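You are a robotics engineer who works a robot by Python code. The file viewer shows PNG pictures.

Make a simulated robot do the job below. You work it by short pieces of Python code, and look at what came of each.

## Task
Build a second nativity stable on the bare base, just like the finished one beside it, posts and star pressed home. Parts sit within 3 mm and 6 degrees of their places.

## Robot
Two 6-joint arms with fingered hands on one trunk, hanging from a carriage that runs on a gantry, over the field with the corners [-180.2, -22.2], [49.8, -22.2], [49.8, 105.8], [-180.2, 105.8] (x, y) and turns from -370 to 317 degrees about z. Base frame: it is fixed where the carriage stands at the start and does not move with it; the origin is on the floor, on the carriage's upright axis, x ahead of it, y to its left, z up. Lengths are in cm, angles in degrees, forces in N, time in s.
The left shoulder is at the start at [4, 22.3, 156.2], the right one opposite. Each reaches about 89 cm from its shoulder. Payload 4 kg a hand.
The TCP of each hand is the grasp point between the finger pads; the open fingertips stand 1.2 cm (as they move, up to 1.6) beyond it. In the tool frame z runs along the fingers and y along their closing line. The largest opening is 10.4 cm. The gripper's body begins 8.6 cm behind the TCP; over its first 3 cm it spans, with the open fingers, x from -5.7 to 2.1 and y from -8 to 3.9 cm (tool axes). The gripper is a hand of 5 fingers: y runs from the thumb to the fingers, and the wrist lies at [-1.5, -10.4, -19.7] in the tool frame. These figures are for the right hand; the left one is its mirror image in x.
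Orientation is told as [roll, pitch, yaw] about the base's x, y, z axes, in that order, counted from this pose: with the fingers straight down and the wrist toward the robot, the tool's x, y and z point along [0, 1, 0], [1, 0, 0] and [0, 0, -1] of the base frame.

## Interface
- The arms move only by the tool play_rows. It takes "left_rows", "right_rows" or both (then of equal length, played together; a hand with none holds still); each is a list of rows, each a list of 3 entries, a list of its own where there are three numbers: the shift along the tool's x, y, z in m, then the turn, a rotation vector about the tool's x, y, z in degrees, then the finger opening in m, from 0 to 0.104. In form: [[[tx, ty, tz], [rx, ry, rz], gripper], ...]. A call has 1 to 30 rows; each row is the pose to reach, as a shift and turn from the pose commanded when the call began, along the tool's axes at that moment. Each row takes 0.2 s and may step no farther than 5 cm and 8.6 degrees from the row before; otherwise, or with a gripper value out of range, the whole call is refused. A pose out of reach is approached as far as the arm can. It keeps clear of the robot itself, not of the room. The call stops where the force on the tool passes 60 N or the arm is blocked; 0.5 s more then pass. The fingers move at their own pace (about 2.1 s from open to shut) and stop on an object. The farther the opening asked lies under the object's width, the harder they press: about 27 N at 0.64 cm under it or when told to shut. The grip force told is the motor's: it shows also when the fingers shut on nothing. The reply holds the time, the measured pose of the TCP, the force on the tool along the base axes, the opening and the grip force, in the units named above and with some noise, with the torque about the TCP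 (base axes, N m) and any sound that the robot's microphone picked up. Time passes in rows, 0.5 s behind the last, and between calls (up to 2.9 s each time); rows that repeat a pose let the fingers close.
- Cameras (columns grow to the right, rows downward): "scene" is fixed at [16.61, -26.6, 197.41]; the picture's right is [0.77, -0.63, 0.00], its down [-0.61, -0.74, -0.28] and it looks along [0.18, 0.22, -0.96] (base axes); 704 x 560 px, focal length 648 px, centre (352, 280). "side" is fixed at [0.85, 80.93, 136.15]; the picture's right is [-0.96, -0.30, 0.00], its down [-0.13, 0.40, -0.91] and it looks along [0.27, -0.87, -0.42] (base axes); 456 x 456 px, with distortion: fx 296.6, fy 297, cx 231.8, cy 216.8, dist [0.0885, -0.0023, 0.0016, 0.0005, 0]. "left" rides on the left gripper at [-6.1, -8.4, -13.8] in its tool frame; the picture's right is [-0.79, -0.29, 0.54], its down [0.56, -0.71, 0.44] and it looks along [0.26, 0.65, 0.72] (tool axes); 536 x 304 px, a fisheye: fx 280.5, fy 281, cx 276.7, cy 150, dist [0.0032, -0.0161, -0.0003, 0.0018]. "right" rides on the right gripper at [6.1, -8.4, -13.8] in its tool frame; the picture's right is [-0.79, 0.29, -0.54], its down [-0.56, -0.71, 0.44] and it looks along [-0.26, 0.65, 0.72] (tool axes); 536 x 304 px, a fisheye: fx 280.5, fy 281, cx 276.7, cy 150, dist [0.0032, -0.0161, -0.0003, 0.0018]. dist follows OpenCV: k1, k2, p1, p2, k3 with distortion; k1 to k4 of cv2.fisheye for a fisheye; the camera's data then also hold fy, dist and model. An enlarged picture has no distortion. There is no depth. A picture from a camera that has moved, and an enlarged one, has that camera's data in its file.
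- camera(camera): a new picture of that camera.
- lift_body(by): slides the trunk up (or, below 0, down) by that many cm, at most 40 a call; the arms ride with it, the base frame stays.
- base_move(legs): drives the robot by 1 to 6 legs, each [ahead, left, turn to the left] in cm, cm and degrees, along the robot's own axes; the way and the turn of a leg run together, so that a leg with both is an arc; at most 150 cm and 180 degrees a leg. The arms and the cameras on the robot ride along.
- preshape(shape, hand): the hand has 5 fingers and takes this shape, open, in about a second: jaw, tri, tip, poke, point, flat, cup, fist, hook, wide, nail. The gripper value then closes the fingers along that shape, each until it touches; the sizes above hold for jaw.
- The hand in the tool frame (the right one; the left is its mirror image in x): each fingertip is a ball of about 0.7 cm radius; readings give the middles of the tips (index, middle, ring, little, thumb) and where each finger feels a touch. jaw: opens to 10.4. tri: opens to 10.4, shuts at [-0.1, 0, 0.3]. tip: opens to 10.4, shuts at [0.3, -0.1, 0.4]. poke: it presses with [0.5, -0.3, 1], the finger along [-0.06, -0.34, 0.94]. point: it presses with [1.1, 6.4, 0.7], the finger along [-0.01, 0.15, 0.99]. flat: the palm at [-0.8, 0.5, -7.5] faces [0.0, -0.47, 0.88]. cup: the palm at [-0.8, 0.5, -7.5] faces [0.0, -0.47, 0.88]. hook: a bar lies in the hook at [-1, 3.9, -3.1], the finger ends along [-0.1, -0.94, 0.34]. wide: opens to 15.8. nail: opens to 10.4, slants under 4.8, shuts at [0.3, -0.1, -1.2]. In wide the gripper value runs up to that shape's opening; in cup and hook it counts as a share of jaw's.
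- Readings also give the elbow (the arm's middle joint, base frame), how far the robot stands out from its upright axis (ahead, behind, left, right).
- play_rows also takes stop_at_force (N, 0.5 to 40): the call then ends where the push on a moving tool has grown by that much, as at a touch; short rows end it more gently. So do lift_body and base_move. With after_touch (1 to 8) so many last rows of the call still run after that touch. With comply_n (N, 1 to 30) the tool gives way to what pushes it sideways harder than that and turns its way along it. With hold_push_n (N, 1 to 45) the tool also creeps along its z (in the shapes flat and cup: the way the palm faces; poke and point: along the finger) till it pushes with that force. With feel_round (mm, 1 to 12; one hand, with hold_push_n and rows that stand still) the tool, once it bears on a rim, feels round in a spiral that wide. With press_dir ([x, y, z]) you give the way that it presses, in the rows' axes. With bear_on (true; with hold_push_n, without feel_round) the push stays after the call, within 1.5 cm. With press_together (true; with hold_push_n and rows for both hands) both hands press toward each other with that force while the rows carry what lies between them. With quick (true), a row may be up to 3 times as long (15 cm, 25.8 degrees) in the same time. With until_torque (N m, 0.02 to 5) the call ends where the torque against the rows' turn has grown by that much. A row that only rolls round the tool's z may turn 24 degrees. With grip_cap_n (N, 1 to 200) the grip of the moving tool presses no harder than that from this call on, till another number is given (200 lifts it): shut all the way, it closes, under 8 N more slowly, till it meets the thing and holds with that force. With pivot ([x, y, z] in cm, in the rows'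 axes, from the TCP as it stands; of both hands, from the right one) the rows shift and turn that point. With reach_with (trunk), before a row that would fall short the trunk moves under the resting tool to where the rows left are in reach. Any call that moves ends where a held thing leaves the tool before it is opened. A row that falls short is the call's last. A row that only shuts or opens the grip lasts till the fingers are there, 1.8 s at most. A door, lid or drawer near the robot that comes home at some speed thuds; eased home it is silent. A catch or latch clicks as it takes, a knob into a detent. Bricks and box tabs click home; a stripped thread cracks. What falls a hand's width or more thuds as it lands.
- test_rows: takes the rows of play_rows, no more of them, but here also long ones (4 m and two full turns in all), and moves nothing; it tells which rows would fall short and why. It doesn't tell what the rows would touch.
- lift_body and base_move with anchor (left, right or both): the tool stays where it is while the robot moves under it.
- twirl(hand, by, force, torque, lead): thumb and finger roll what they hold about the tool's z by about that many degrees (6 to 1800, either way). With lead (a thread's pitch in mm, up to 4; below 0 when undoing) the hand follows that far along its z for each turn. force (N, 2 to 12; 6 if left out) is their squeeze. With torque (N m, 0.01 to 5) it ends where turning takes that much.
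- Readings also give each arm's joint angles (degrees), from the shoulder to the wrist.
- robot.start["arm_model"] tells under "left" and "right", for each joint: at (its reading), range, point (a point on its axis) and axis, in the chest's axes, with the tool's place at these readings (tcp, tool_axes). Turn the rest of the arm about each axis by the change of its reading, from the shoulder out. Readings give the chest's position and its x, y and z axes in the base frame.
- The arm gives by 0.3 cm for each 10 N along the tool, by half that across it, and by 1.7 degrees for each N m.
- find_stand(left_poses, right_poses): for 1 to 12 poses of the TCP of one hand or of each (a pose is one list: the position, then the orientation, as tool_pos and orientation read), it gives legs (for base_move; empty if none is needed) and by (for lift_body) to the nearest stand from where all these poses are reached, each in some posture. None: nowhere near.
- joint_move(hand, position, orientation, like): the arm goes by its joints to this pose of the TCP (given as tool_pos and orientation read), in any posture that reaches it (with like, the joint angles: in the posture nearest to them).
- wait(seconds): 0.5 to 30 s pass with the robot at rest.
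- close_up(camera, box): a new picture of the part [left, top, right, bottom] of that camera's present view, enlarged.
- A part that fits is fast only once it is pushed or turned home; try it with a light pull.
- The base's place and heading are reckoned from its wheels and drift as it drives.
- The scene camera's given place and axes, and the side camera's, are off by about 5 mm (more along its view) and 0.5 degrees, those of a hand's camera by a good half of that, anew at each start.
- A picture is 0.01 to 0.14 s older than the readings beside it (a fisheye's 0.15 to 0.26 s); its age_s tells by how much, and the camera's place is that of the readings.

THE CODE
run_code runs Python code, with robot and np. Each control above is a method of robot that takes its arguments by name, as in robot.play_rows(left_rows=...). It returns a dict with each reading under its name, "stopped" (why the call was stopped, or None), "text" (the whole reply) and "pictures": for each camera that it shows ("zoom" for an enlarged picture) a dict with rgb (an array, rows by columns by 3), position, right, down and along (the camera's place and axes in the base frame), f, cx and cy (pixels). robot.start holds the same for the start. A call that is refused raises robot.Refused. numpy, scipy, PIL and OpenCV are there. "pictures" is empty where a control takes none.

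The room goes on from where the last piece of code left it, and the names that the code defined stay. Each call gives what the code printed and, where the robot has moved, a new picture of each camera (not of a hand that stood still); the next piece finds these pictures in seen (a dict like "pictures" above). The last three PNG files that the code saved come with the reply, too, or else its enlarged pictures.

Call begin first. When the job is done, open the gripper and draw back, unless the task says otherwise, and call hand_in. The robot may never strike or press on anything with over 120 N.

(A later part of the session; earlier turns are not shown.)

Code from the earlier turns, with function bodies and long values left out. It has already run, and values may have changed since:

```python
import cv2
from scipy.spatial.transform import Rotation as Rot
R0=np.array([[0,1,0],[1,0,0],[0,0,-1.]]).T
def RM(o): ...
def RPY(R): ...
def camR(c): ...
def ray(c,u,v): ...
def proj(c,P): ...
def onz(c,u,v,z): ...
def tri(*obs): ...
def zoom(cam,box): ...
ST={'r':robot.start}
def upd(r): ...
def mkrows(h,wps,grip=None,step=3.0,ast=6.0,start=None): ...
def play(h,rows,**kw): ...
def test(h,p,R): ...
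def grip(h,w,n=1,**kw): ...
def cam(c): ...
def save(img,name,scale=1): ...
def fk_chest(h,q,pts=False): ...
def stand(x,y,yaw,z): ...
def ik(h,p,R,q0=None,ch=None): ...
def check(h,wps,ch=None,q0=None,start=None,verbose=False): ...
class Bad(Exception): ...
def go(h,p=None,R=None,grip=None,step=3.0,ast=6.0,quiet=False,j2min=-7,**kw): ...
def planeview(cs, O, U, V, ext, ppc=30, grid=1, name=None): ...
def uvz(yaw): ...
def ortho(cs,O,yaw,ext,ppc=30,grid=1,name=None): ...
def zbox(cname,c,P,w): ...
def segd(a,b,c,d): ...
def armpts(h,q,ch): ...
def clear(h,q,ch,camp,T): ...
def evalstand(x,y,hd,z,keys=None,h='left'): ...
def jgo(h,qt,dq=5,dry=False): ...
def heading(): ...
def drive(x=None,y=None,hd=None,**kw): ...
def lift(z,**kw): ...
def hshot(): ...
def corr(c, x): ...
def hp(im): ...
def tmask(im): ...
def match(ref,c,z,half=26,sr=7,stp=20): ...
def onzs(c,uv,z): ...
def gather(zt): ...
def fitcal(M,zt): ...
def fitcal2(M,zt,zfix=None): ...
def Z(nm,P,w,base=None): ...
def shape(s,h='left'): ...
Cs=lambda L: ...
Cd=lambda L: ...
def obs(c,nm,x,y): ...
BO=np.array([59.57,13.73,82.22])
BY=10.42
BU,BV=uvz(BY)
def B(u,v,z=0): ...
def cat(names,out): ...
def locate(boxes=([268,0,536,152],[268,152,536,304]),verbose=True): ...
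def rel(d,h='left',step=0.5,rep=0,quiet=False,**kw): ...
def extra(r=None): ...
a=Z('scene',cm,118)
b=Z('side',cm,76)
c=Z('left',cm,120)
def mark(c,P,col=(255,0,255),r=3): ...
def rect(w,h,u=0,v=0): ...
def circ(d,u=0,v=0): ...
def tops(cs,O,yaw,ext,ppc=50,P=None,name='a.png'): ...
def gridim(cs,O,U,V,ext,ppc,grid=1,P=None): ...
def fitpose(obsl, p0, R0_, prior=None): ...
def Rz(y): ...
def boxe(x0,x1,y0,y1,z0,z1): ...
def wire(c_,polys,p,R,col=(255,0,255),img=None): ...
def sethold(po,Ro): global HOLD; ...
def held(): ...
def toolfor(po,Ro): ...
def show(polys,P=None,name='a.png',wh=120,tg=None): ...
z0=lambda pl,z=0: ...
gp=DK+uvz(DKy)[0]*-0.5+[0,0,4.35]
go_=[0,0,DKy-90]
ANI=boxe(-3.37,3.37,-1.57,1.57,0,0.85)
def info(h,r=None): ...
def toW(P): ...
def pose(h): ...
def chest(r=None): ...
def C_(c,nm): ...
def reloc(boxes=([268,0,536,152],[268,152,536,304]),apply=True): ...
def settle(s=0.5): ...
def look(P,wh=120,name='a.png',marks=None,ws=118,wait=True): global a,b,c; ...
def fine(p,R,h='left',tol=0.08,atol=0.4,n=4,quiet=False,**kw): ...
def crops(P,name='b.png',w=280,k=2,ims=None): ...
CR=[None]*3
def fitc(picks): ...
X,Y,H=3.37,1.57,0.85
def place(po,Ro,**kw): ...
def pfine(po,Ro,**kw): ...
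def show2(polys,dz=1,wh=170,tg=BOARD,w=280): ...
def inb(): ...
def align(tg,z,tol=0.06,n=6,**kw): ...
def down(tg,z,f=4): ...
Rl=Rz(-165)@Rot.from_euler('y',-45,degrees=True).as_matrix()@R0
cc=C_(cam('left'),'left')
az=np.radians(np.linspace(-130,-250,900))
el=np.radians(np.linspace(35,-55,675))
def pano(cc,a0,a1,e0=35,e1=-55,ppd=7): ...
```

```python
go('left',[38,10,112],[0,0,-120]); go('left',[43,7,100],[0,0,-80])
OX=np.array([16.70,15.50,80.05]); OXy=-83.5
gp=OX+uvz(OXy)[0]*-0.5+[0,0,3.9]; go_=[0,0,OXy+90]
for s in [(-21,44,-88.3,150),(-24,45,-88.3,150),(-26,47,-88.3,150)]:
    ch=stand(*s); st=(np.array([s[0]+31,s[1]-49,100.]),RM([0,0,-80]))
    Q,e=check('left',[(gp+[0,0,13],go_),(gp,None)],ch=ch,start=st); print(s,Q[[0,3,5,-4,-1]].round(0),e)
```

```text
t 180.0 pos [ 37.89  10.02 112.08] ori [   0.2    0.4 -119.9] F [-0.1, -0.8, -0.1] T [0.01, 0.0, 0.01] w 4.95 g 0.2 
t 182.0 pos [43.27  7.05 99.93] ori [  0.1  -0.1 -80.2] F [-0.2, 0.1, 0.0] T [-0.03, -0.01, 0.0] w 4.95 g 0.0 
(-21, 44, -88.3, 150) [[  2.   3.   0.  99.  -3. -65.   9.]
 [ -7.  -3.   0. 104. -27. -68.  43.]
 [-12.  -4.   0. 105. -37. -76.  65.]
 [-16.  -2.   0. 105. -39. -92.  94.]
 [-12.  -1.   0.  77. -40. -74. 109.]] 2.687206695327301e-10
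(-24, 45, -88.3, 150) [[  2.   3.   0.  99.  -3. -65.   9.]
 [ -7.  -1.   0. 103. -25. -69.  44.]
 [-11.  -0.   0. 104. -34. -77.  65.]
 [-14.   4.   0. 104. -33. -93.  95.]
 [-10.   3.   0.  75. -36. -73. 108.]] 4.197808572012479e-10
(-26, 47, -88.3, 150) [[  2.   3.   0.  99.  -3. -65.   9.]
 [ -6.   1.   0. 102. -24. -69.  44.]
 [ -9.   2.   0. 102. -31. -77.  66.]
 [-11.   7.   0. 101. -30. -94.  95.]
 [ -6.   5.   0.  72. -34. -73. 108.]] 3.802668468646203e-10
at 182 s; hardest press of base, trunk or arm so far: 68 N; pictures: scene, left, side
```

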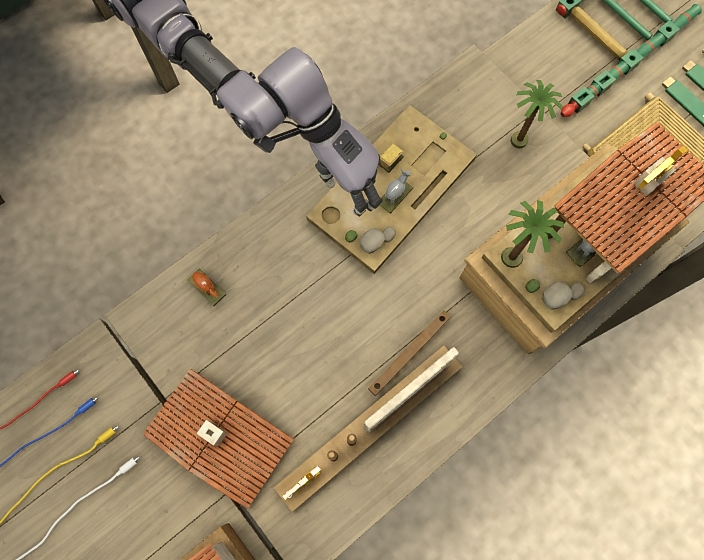

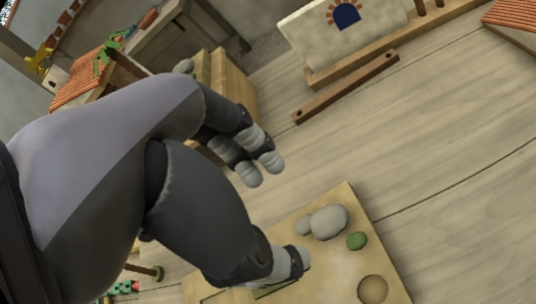

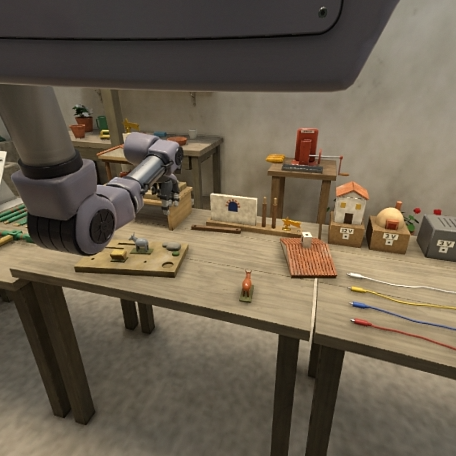

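```python
drive(10,45); drive(-24,45)
go('left',gp+[0,0,13],go_,step=3,ast=5)
go('left',gp+[0,0,5.5],go_,step=2); settle(); reloc(apply=False)
look(OX+[0,0,2],name=None,wh=140)
cat([wire(k,ANI,OX,Rz(OXy)) for k in(a,b,c)],'a.png')
```

```text
drive [9.86, 45.28, -88.4] [10.21, 45.11, 149.91] -88.29 [41.58, -3.72, 99.98] [0.0, -0.1, -80.0] None
drive [-24.49, 45.4, -88.3] [-24.39, 45.09, 149.88] -88.55 [6.97, -3.92, 99.92] [0.0, -0.1, -80.4] None
t 190.4 pos [16.55 15.91 97.09] ori [ 0.  -0.3  6.5] F [-0.8, 0.4, 0.5] T [-0.01, -0.01, 0.01] w 4.95 g 0.1 
t 191.8 pos [16.87 16.12 89.43] ori [-0.2  0.1  6.6] F [-0.6, -0.3, -0.5] T [-0.05, 0.01, 0.01] w 4.95 g 0.1 
reloc n 271 true-rep [ 0.09  0.03  0.06 -0.02  0.06 -0.02] sd [0.01 0.01 0.01 0.02 0.01 0.01] med 0.007
at 193 s; hardest press of base, trunk or arm so far: 68 N; pictures: scene, right, left, side, a.png
```

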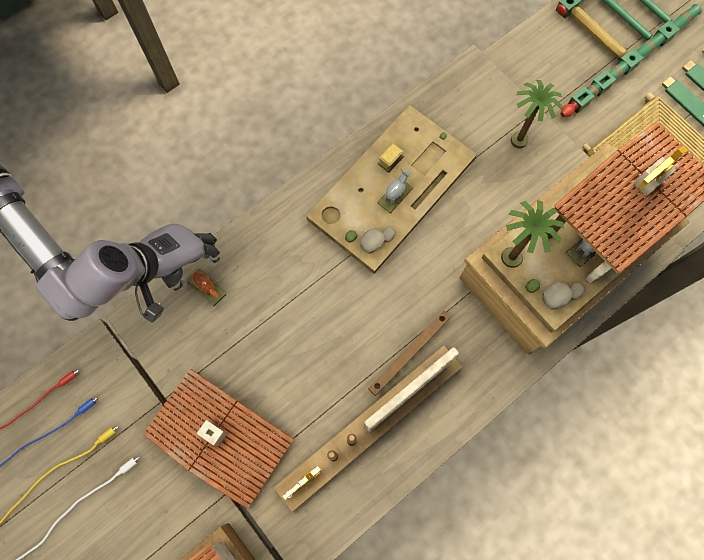

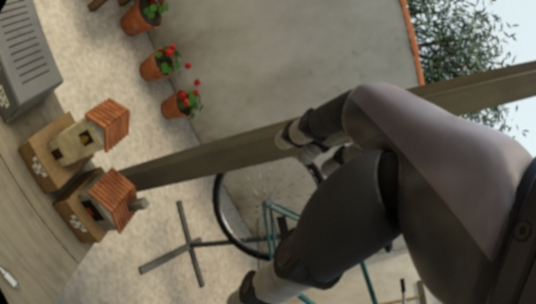

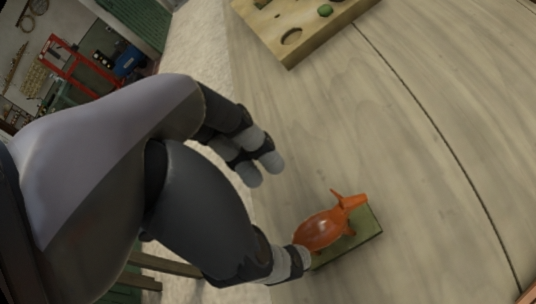

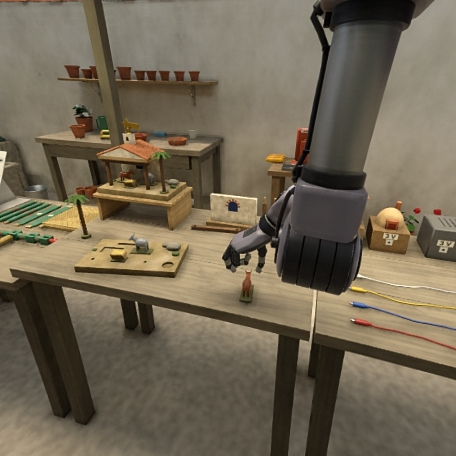

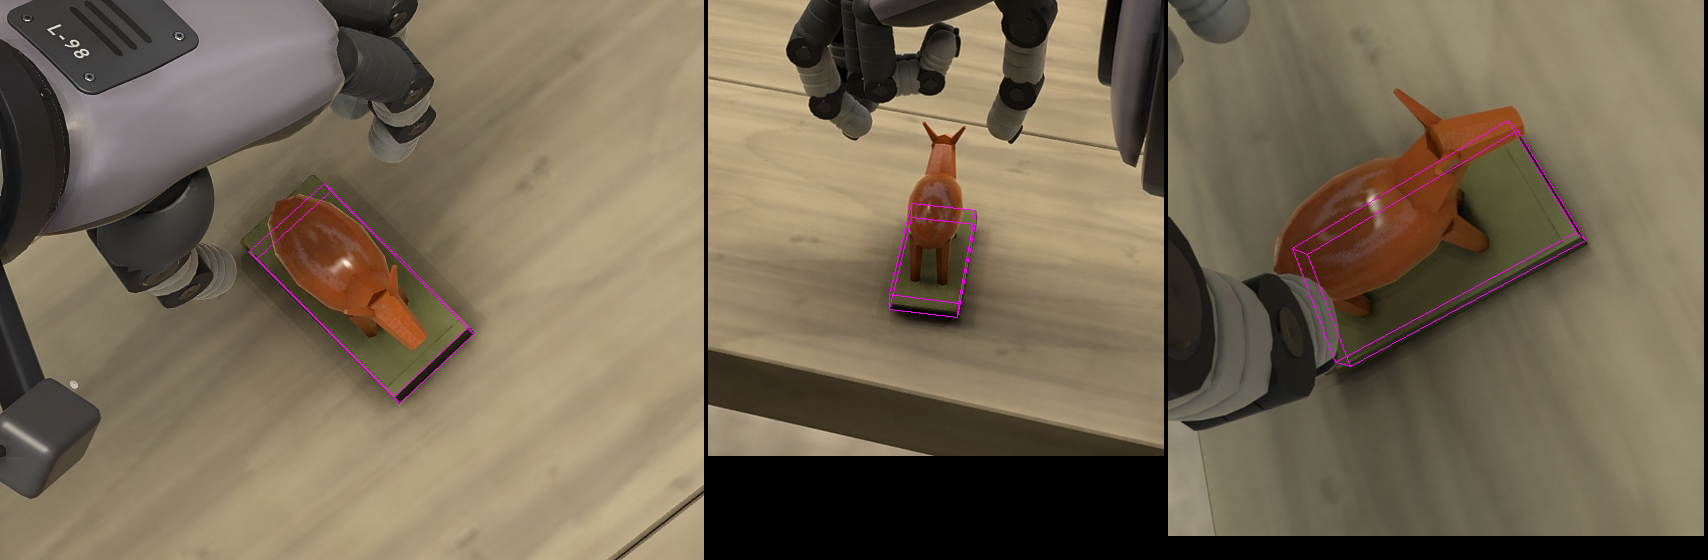

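```python
gp=OX+uvz(OXy)[0]*-0.37+[-0.05,0,3.85]
go('left',gp+[0,0,1],go_,step=1.5,stop_at_force=4)
fine(gp,go_); extra()
grip('left',0,n=2,grip_cap_n=10); extra()
sethold(OX,Rz(OXy))
rel([0,0,2.5],step=0.8); extra()
assert 1.2<ST['r']['left_width']<3
show2(ANI)
```

```text
t 195.2 pos [16.39 15.83 84.61] ori [0.1 0.4 6.5] F [0.0, -0.8, 0.7] T [-0.01, 0.03, 0.02] w 4.95 g 0.0 
t 197.3 pos [16.53 15.83 83.74] ori [ 0.1 -0.3  6.5] F [-0.4, -0.3, 0.2] T [0.02, -0.05, -0.01] w 4.95 g 0.0 
   | left_fingertips: [[-0.88, 3.14, 0.45], [0.99, 3.26, 0.42], [2.68, -0.68, -5.48], [4.16, -1.04, -6.27], [-0.03, -3.34, 0.24]]
t 199.6 pos [16.54 15.84 83.73] ori [ 0.1 -0.3  6.5] F [-0.4, 0.3, -0.5] T [-0.01, 0.02, -0.02] w 1.63 g 6.7 
   | left_mean force: [-0.04, -0.14, 0.04] | left_fingertips: [[-0.72, 1.29, 0.45], [0.95, 1.5, 0.38], [2.72, -0.59, -6.3], [4.22, -0.85, -6.77], [-0.05, -1.56, 0.23]] | left_touch: [[-0.55, 0.98, 0.21], [0.91, 1.06, 0.17], -, -, [-0.06, -1.26, 0.0]]
hold [-0.36  0.1   3.68]
t 200.9 pos [16.43 15.84 86.34] ori [ 0.1 -0.3  6.5] F [-0.8, -0.4, -0.8] T [0.02, 0.0, 0.0] w 1.64 g 6.7 
   | left_fingertips: [[-0.72, 1.29, 0.45], [0.94, 1.53, 0.28], [2.77, -0.52, -6.56], [4.33, -0.79, -7.1], [-0.05, -1.56, 0.23]] | left_touch: [[-0.51, 0.91, 0.18], [0.86, 0.96, 0.2], -, -, [0.01, -1.24, -0.08]]
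held at [-41.95   9.51   0.44] [  0.    0.  -93.9]
at 201 s; hardest press of base, trunk or arm so far: 68 N; pictures: scene, left, side, a.png, b.png
```

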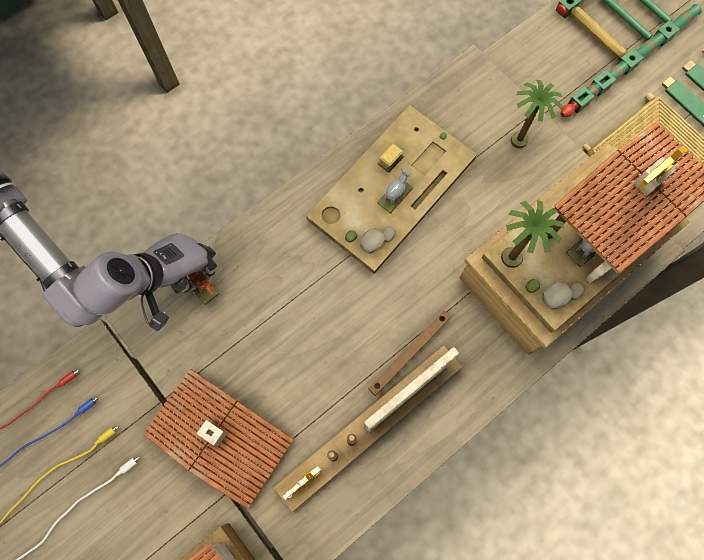

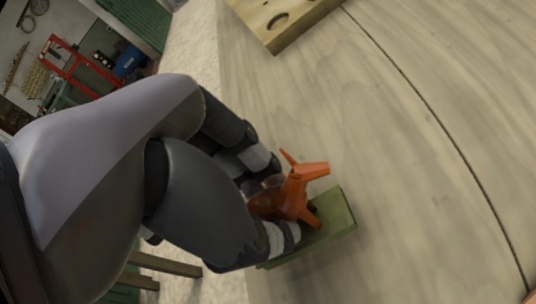

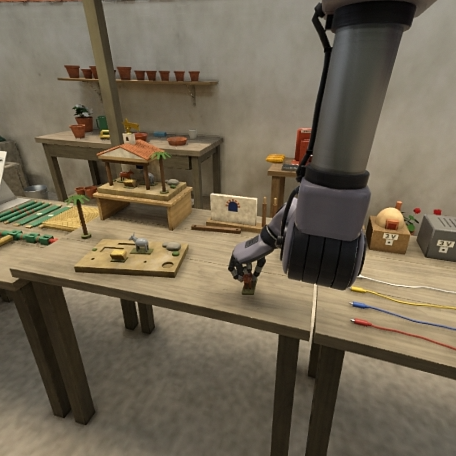

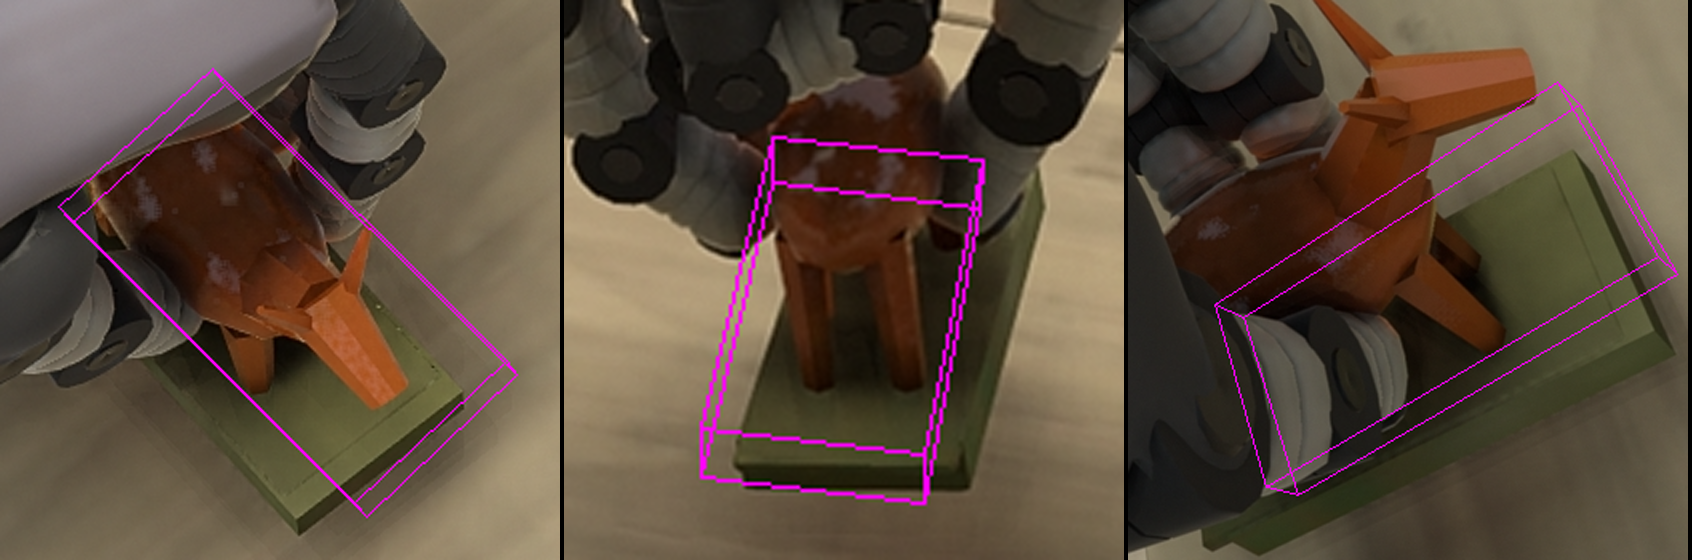

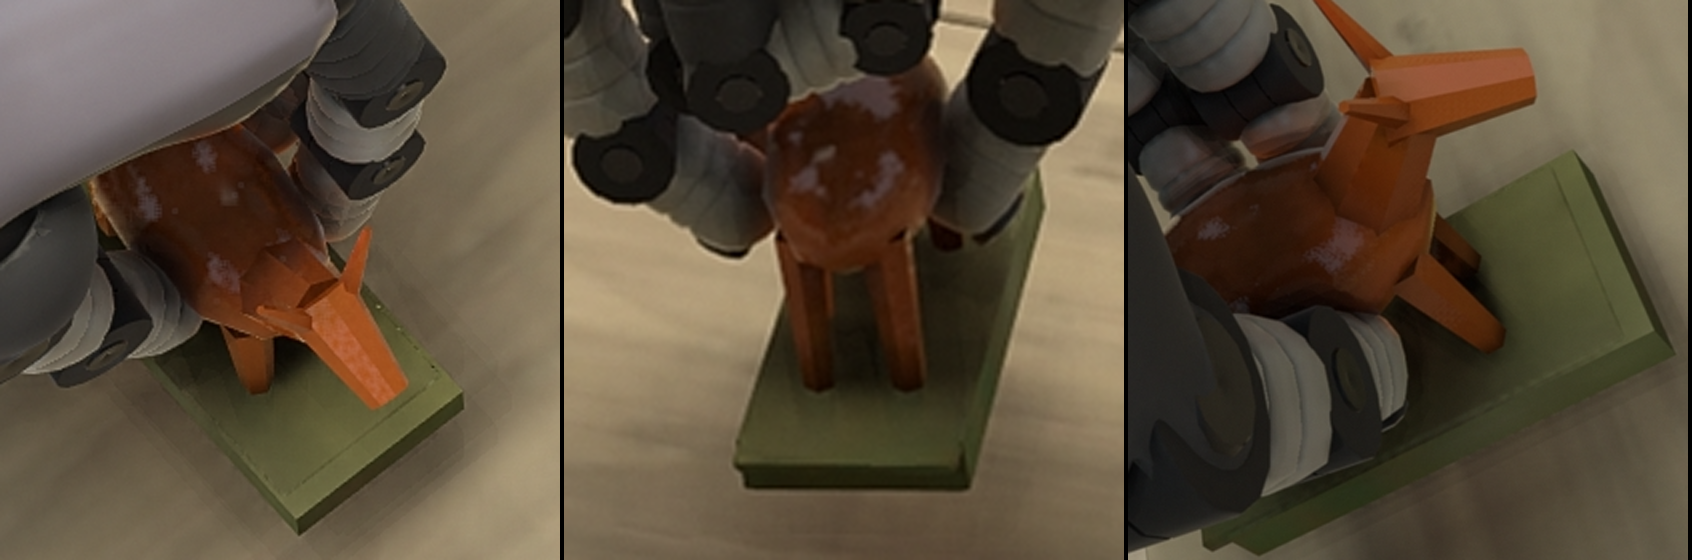

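```python
fitc([((X,-Y,H),298,518),((X,-Y,0),299,536),((X,Y,H),462,393),((X,Y,0),464,406),((-X,Y,0),744,487),((-X,-Y,0),969,490),((X,-Y,H),1038,170),((X,-Y,0),1046,212),((X,Y,H),1574,150),((X,-Y,H),1650,327),((X,-Y,0),1675,354),((-X,-Y,0),1261,556)])
go('left',[16,15,98],None,step=2)
go('left',[7,-4,100],[0,0,-79.6],step=2,ast=4); extra()
drive(15,46); drive(36,59)
tgt=B(5.19,-5.79,-0.55); Rox=Rz(BY+180)
print(RPY(toolfor(tgt,Rox)[1]))
place(tgt+[0,0,9],Rox,step=2,ast=4); extra()
show2(ANI)
```

```text
fit res [0.07 0.04 0.09 0.11 0.07 0.03 0.02 0.11 0.08 0.1  0.09 0.13]
obj [15.72 15.81 82.89] [ -9.8   3.6 -86.1]
hold [ 0.01 -0.73  3.41]
in board [-42.75   9.97   0.67] [ -9.8   3.6 -96.5]
t 202.9 pos [16.01 15.07 97.94] ori [ 0.1 -0.3  6.5] F [0.2, -0.7, 0.6] T [0.02, -0.01, 0.0] w 1.64 g 7.3 
t 207.7 pos [  7.11  -4.06 100.18] ori [ -0.3  -0.2 -79.8] F [-0.1, 0.1, -0.3] T [-0.01, -0.03, 0.0] w 1.54 g 7.3 
   | left_fingertips: [[-0.58, 1.24, 0.36], [1.01, 1.32, 0.21], [2.75, -0.43, -6.44], [4.3, -0.74, -7.19], [0.0, -1.39, 0.23]] | left_touch: [[-0.49, 0.72, 0.15], [0.89, 0.81, -0.11], -, -, [0.04, -1.28, 0.0]]
drive [16.33, 45.79, -88.8] [16.43, 45.9, 149.89] -88.88 [47.61, -3.35, 100.22] [0.0, 0.1, -80.0] None
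drive [35.42, 59.04, -88.9] [35.47, 58.95, 149.81] -88.63 [66.82, 9.78, 100.3] [0.1, 0.1, -79.8] None
[ -3.94  -9.92 -76.97]
t 213.4 pos [65.97  8.96 93.79] ori [ -3.7 -10.  -76.9] F [0.1, -0.2, -1.6] T [-0.02, 0.01, 0.02] w 1.2 g 7.4 
   | left_fingertips: [[-0.64, 1.14, 0.41], [0.92, 1.14, 0.25], [2.75, -0.43, -6.44], [4.3, -0.74, -7.19], [0.01, -1.35, 0.3]] | left_touch: [[-0.55, 0.71, 0.16], [0.9, 0.79, 0.03], -, -, [-0.01, -1.14, -0.05]]
held at [ 5.22 -5.73  8.09] [   0.1    0.2 -179.9]
at 214 s; hardest press of base, trunk or arm so far: 68 N; pictures: scene, right, left, side, a.png, b.png
```

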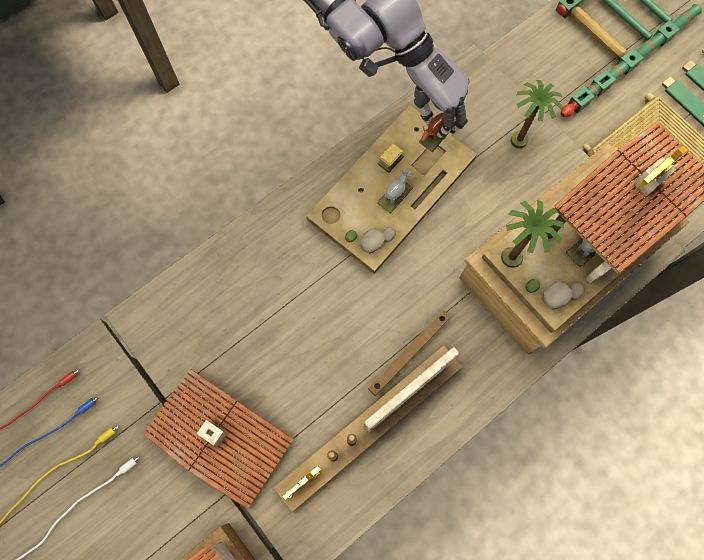

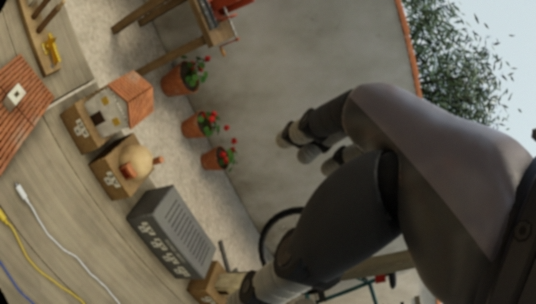

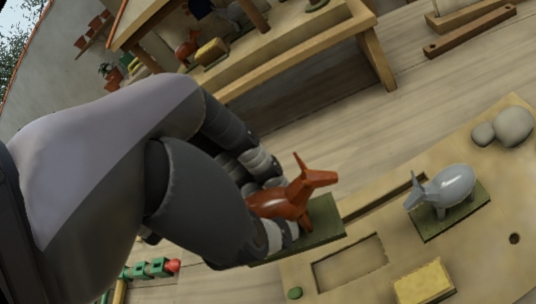

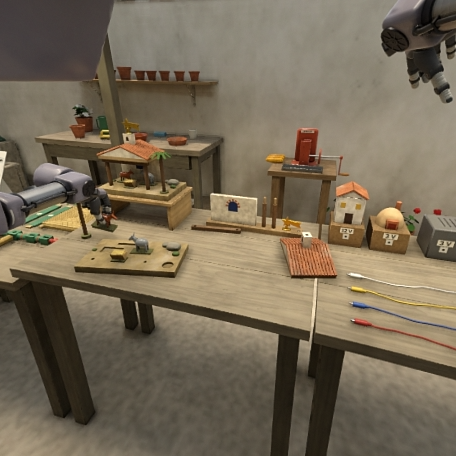

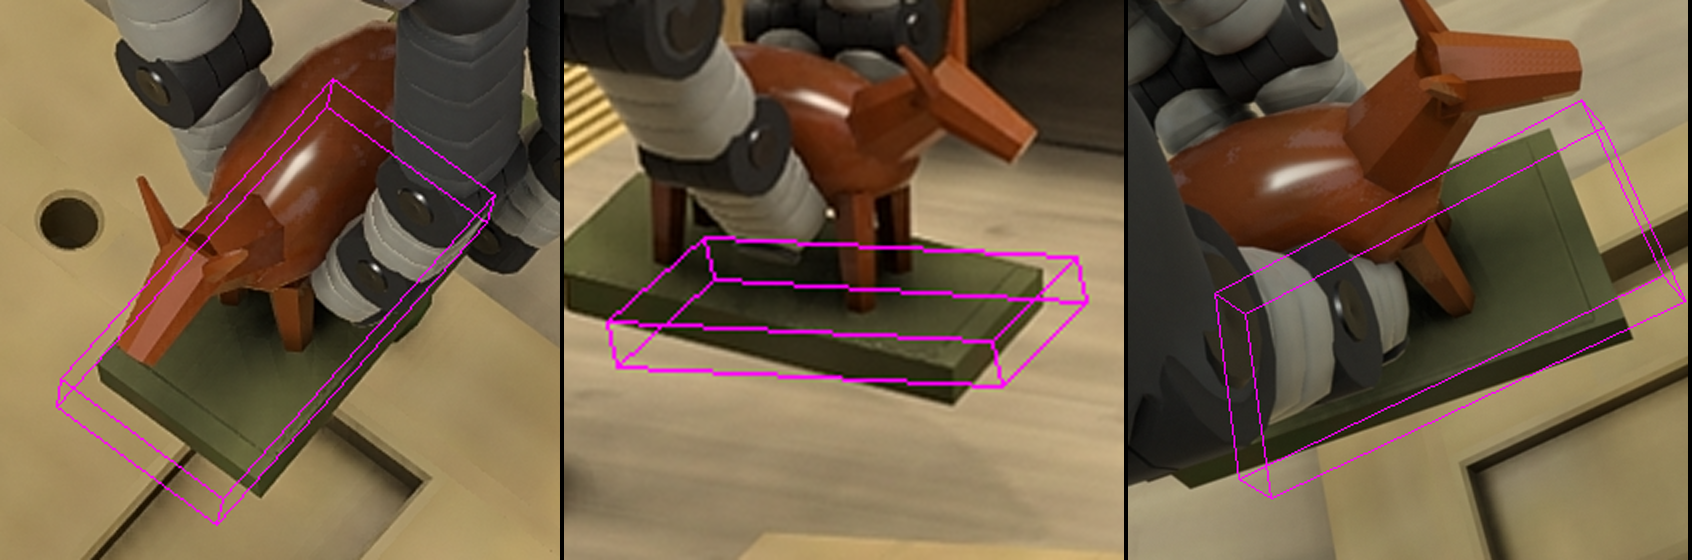

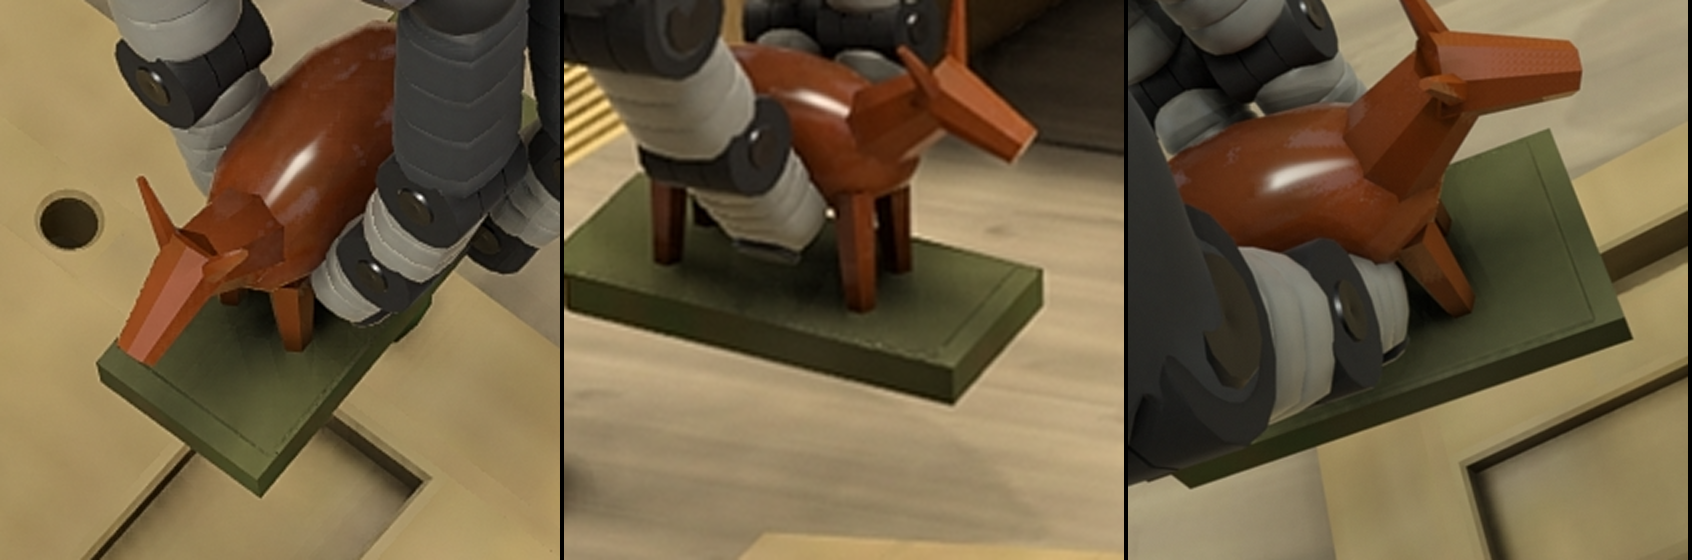

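```python
fitc([((X,-Y,H),97,361),((X,-Y,0),101,381),((X,Y,H),259,477),((X,Y,0),262,498),((X,-Y,H),953,367),((X,-Y,0),952,405),((X,Y,H),1042,269),((X,Y,0),1043,306),((-X,-Y,0),572,308),((X,Y,H),1549,129),((X,-Y,H),1624,317),((X,-Y,0),1632,338),((-X,-Y,0),1191,489)])
pt,Rt=toolfor(tgt,Rox); print(pt,RPY(Rt)); print(check('left',[(pt+[0,0,5],Rt),(pt,Rt)])[0].round(0))
place(tgt+[0,0,5],Rox,step=2,ast=4)
place(tgt+[0,0,1.7],Rox,step=2,ast=4); extra()
show2(ANI,w=320)
```

```text
fit res [0.03 0.03 0.07 0.05 0.03 0.06 0.02 0.05 0.07 0.06 0.07 0.04 0.05]
obj [66.62  9.03 90.65] [   4.9   12.2 -170.1]
hold [ 0.84 -0.45  3.08]
in board [ 6.09 -5.9   8.43] [  4.9  12.2 179.5]
[65.8   8.78 84.88] [-15.58  -4.27 -74.39]
[[ -2.   1.   0.  88.  -7. -40.  17.]
 [ -0.   3.   0.  85.   1. -39.  17.]
 [  1.   6.   0.  80.  11. -38.  15.]
 [  5.   5.   0.  67.  14. -29.  11.]]
t 215.9 pos [65.69  8.7  90.07] ori [-15.7  -4.2 -74.9] F [0.8, 0.0, -0.1] T [0.01, 0.0, 0.0] w 1.13 g 9.5 
t 216.8 pos [65.62  8.89 86.63] ori [-16.   -4.5 -74.3] F [-0.1, 0.9, 0.0] T [0.0, -0.03, -0.02] w 1.09 g 10.7 
   | left_fingertips: [[-0.64, 1.14, 0.41], [0.92, 1.14, 0.25], [2.75, -0.43, -6.44], [4.3, -0.74, -7.19], [0.01, -1.35, 0.3]] | left_touch: [[-0.49, 0.63, 0.27], [0.88, 0.86, -0.03], -, -, [0.04, -1.17, 0.0]]
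held at [ 5.01 -5.66  1.2 ] [   0.3   -0.4 -179.9]
at 217 s; hardest press of base, trunk or arm so far: 68 N; pictures: scene, left, side, a.png, b.png
```

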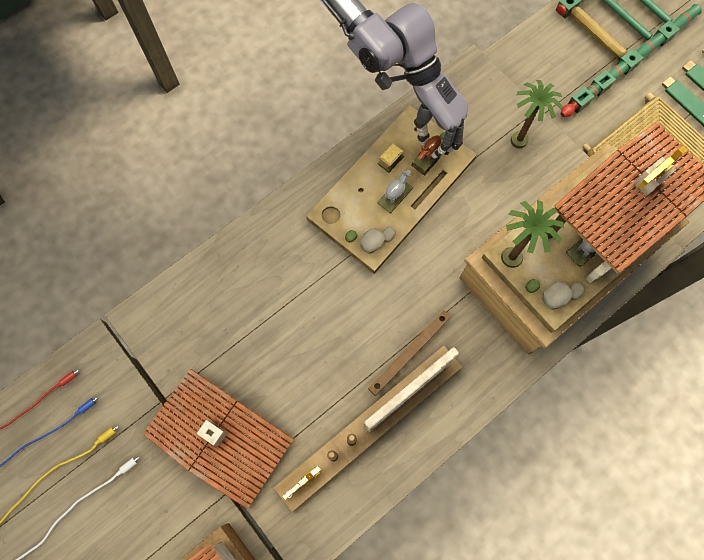

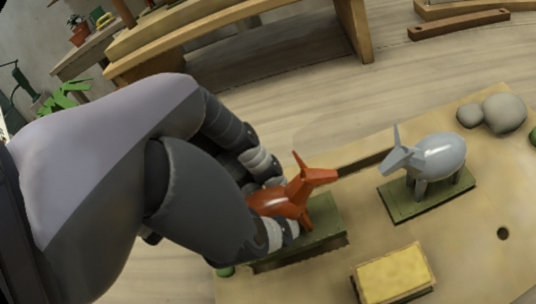

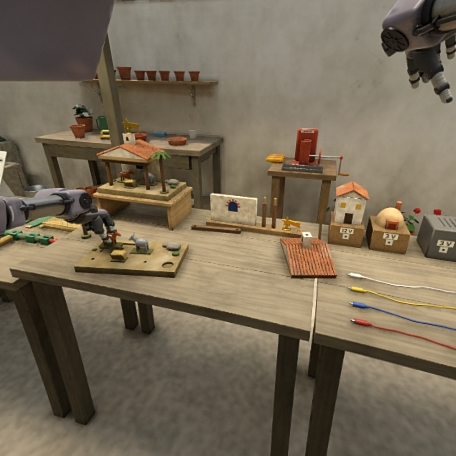

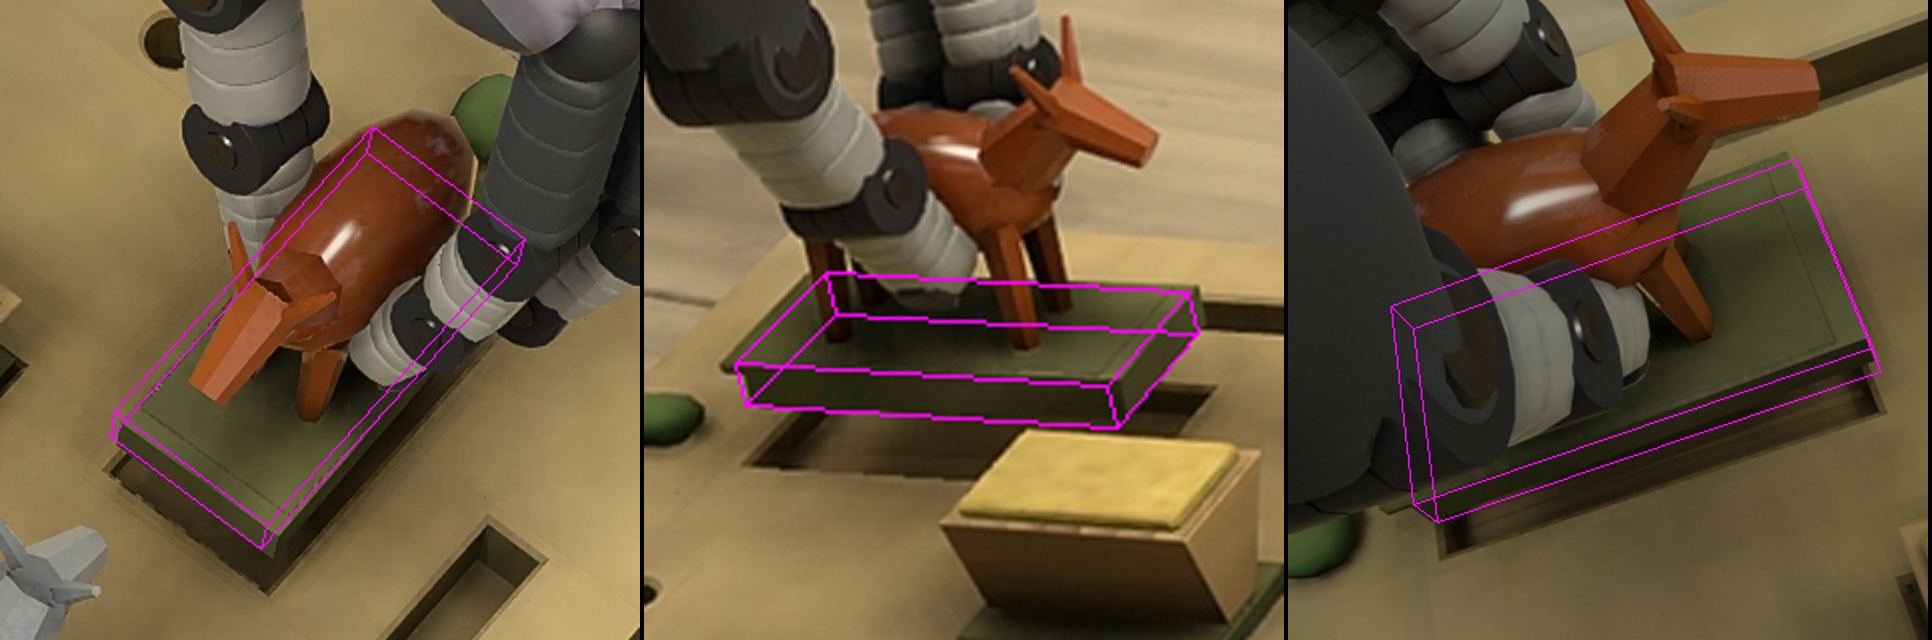

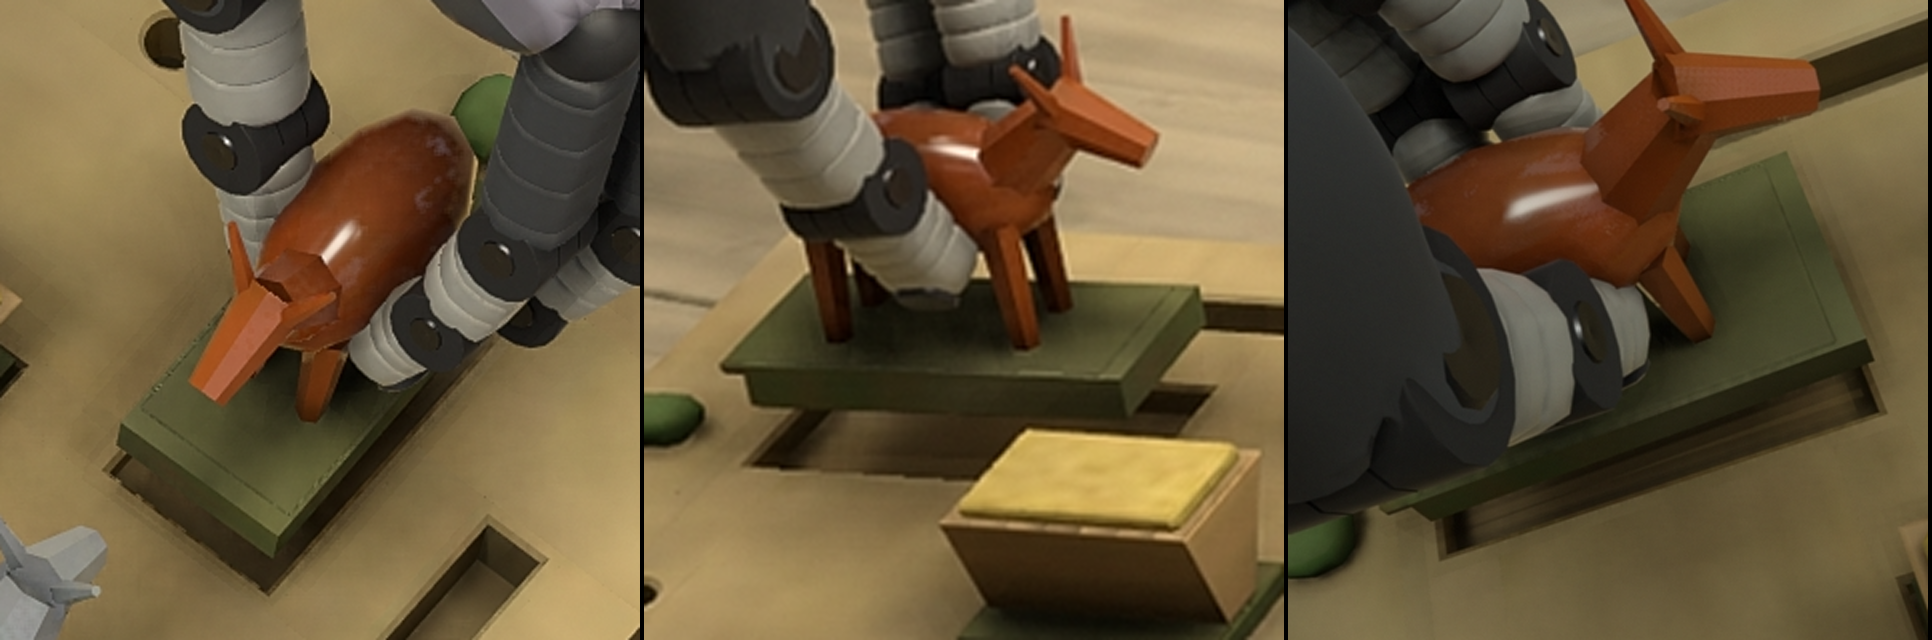

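```python
def fitc(picks,pw=564):
    po,Ro=held(); po,Ro=fitpose([(CR[int(u//pw)],m,u,v) for m,u,v in picks],po,Ro); sethold(po,Ro)
    print('in board',(Rz(BY).T@(po-BO)).round(2),Rot.from_matrix(Rz(BY).T@Ro).as_euler('xyz',degrees=True).round(1))
fitc([((X,-Y,H),120,422),((X,-Y,0),117,447),((X,Y,H),277,536),((X,Y,0),274,558),((X,-Y,H),1120,379),((X,-Y,0),1127,420),((X,Y,H),1199,287),((X,Y,0),1206,325),((-X,-Y,0),754,404),((X,Y,H),1786,153),((X,-Y,H),1866,337),((X,-Y,0),1873,360),((-X,-Y,0),1433,521)],644)
place(tgt+[0,0,1.0],Rox,step=2,ast=4)
align(tgt,0.3,n=4)
show2(ANI,w=320)
```

```text
fit res [0.06 0.04 0.05 0.02 0.04 0.04 0.06 0.08 0.05 0.08 0.07 0.07 0.1 ]
obj [65.54  8.92 83.43] [   0.4   -0.1 -168.5]
hold [ 0.81 -0.28  3.1 ]
in board [ 5.01 -5.81  1.21] [   0.4   -0.1 -178.9]
t 217.9 pos [66.03  8.83 85.86] ori [-15.5  -4.2 -75.3] F [-0.3, -0.5, -1.5] T [0.01, 0.0, 0.04] w 1.09 g 9.9 
aligned 3 [ 5.18 -5.58  0.07]
held at [ 5.18 -5.58  0.07] [   0.     0.3 -179.8]
at 221 s; hardest press of base, trunk or arm so far: 68 N; pictures: scene, left, side, a.png, b.png
```

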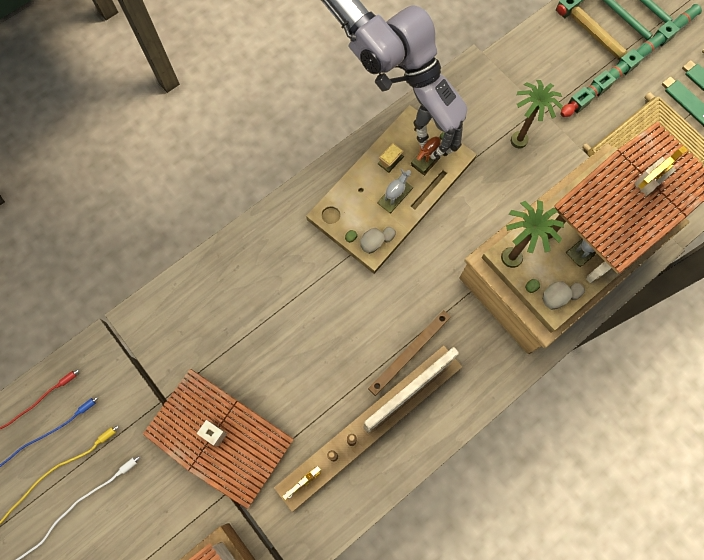

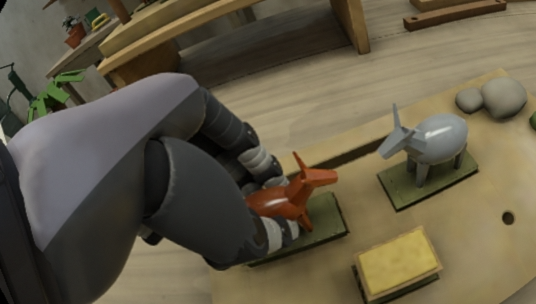

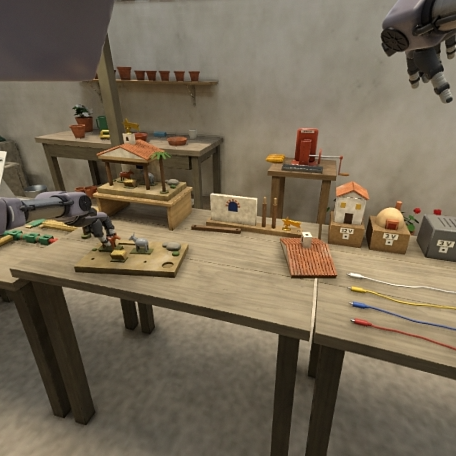

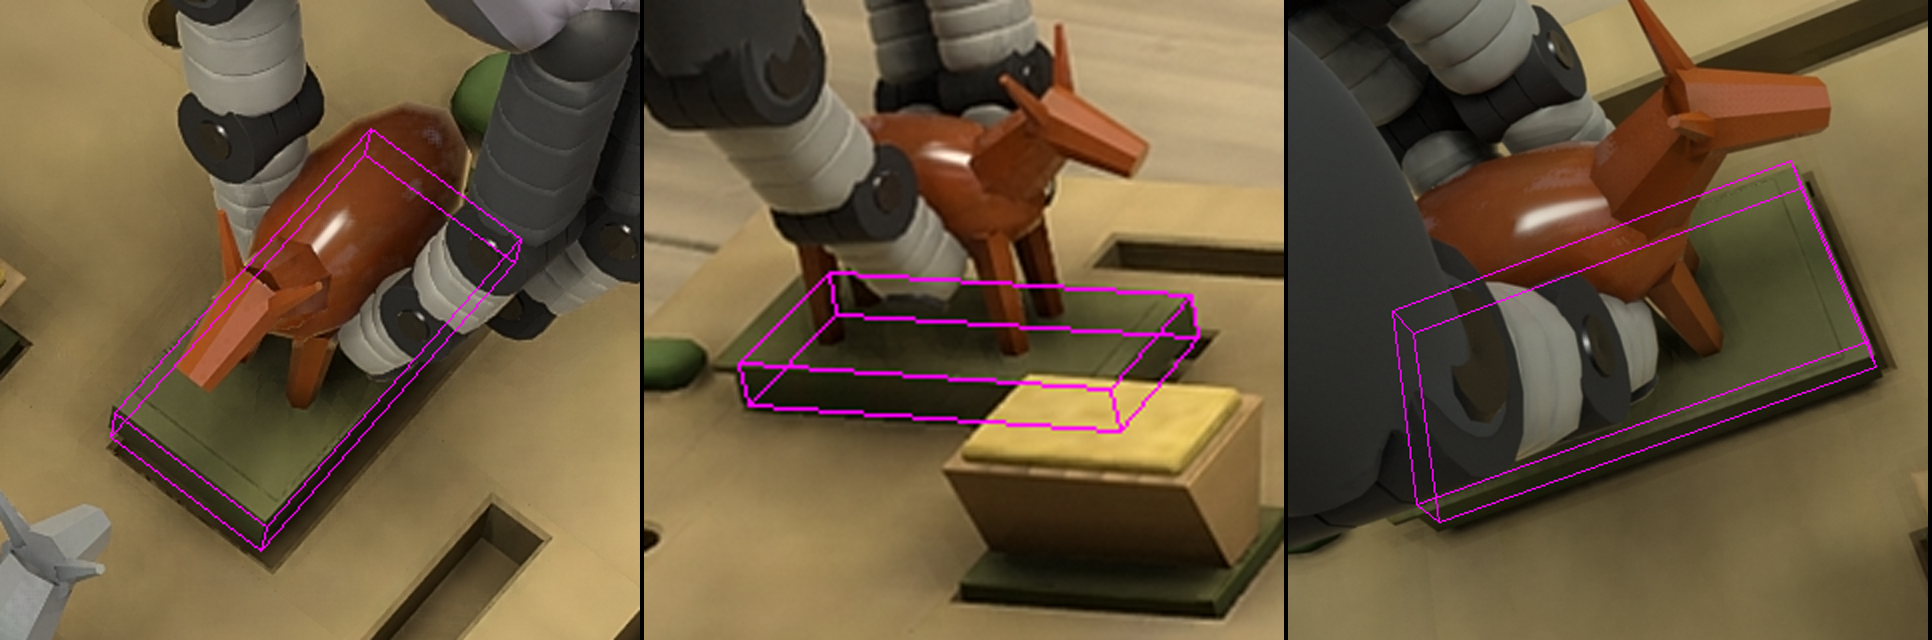

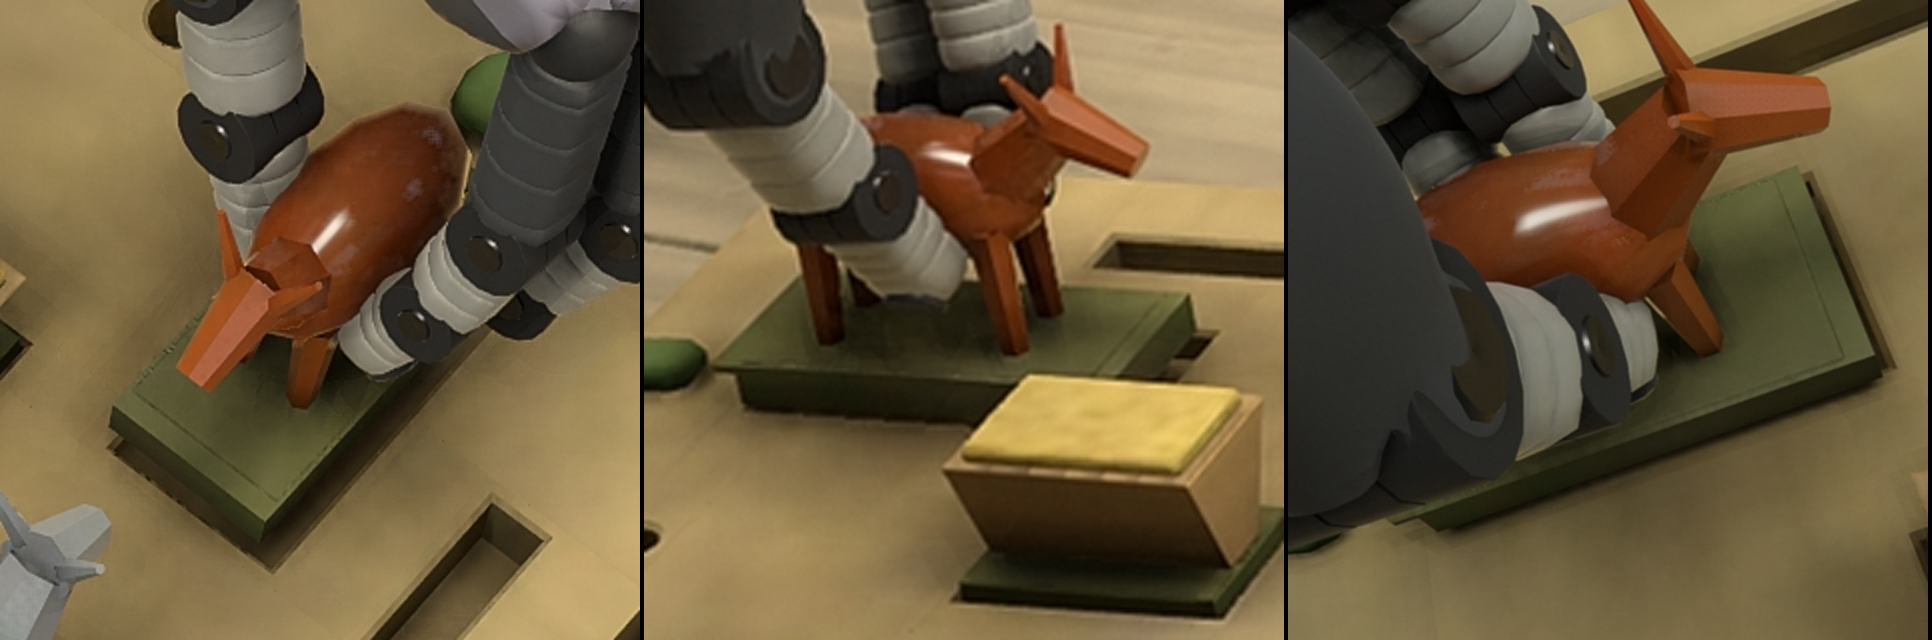

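```python
po,Ro=held(); sethold(po+BV*0.07+[0,0,0.08],Ro)
align(tgt,0.25,n=6,tol=0.07)
down(tgt,-0.25); extra()
look(held()[0]+[0,0,1],170,None); crops(held()[0]+[0,0,1])
```

```text
hold [ 0.79 -0.35  3.02]
aligned 5 [ 5.06 -5.88  0.25]
t 224.4 pos [65.92  8.86 85.28] ori [-15.6  -4.3 -75.3] F [1.0, -1.4, 1.7] T [0.04, -0.01, -0.01] w 1.09 g 9.9 
  at [ 5.31 -5.83 -0.08]
   | left_fingertips: [[-0.64, 1.14, 0.41], [0.92, 1.14, 0.25], [2.75, -0.43, -6.44], [4.3, -0.74, -7.19], [-0.03, -1.3, 0.37]] | left_touch: [[-0.44, 0.67, 0.2], [0.84, 0.65, 0.12], -, -, [-0.05, -1.16, 0.1]]
at 225 s; hardest press of base, trunk or arm so far: 68 N; pictures: scene, left, side, b.png
```

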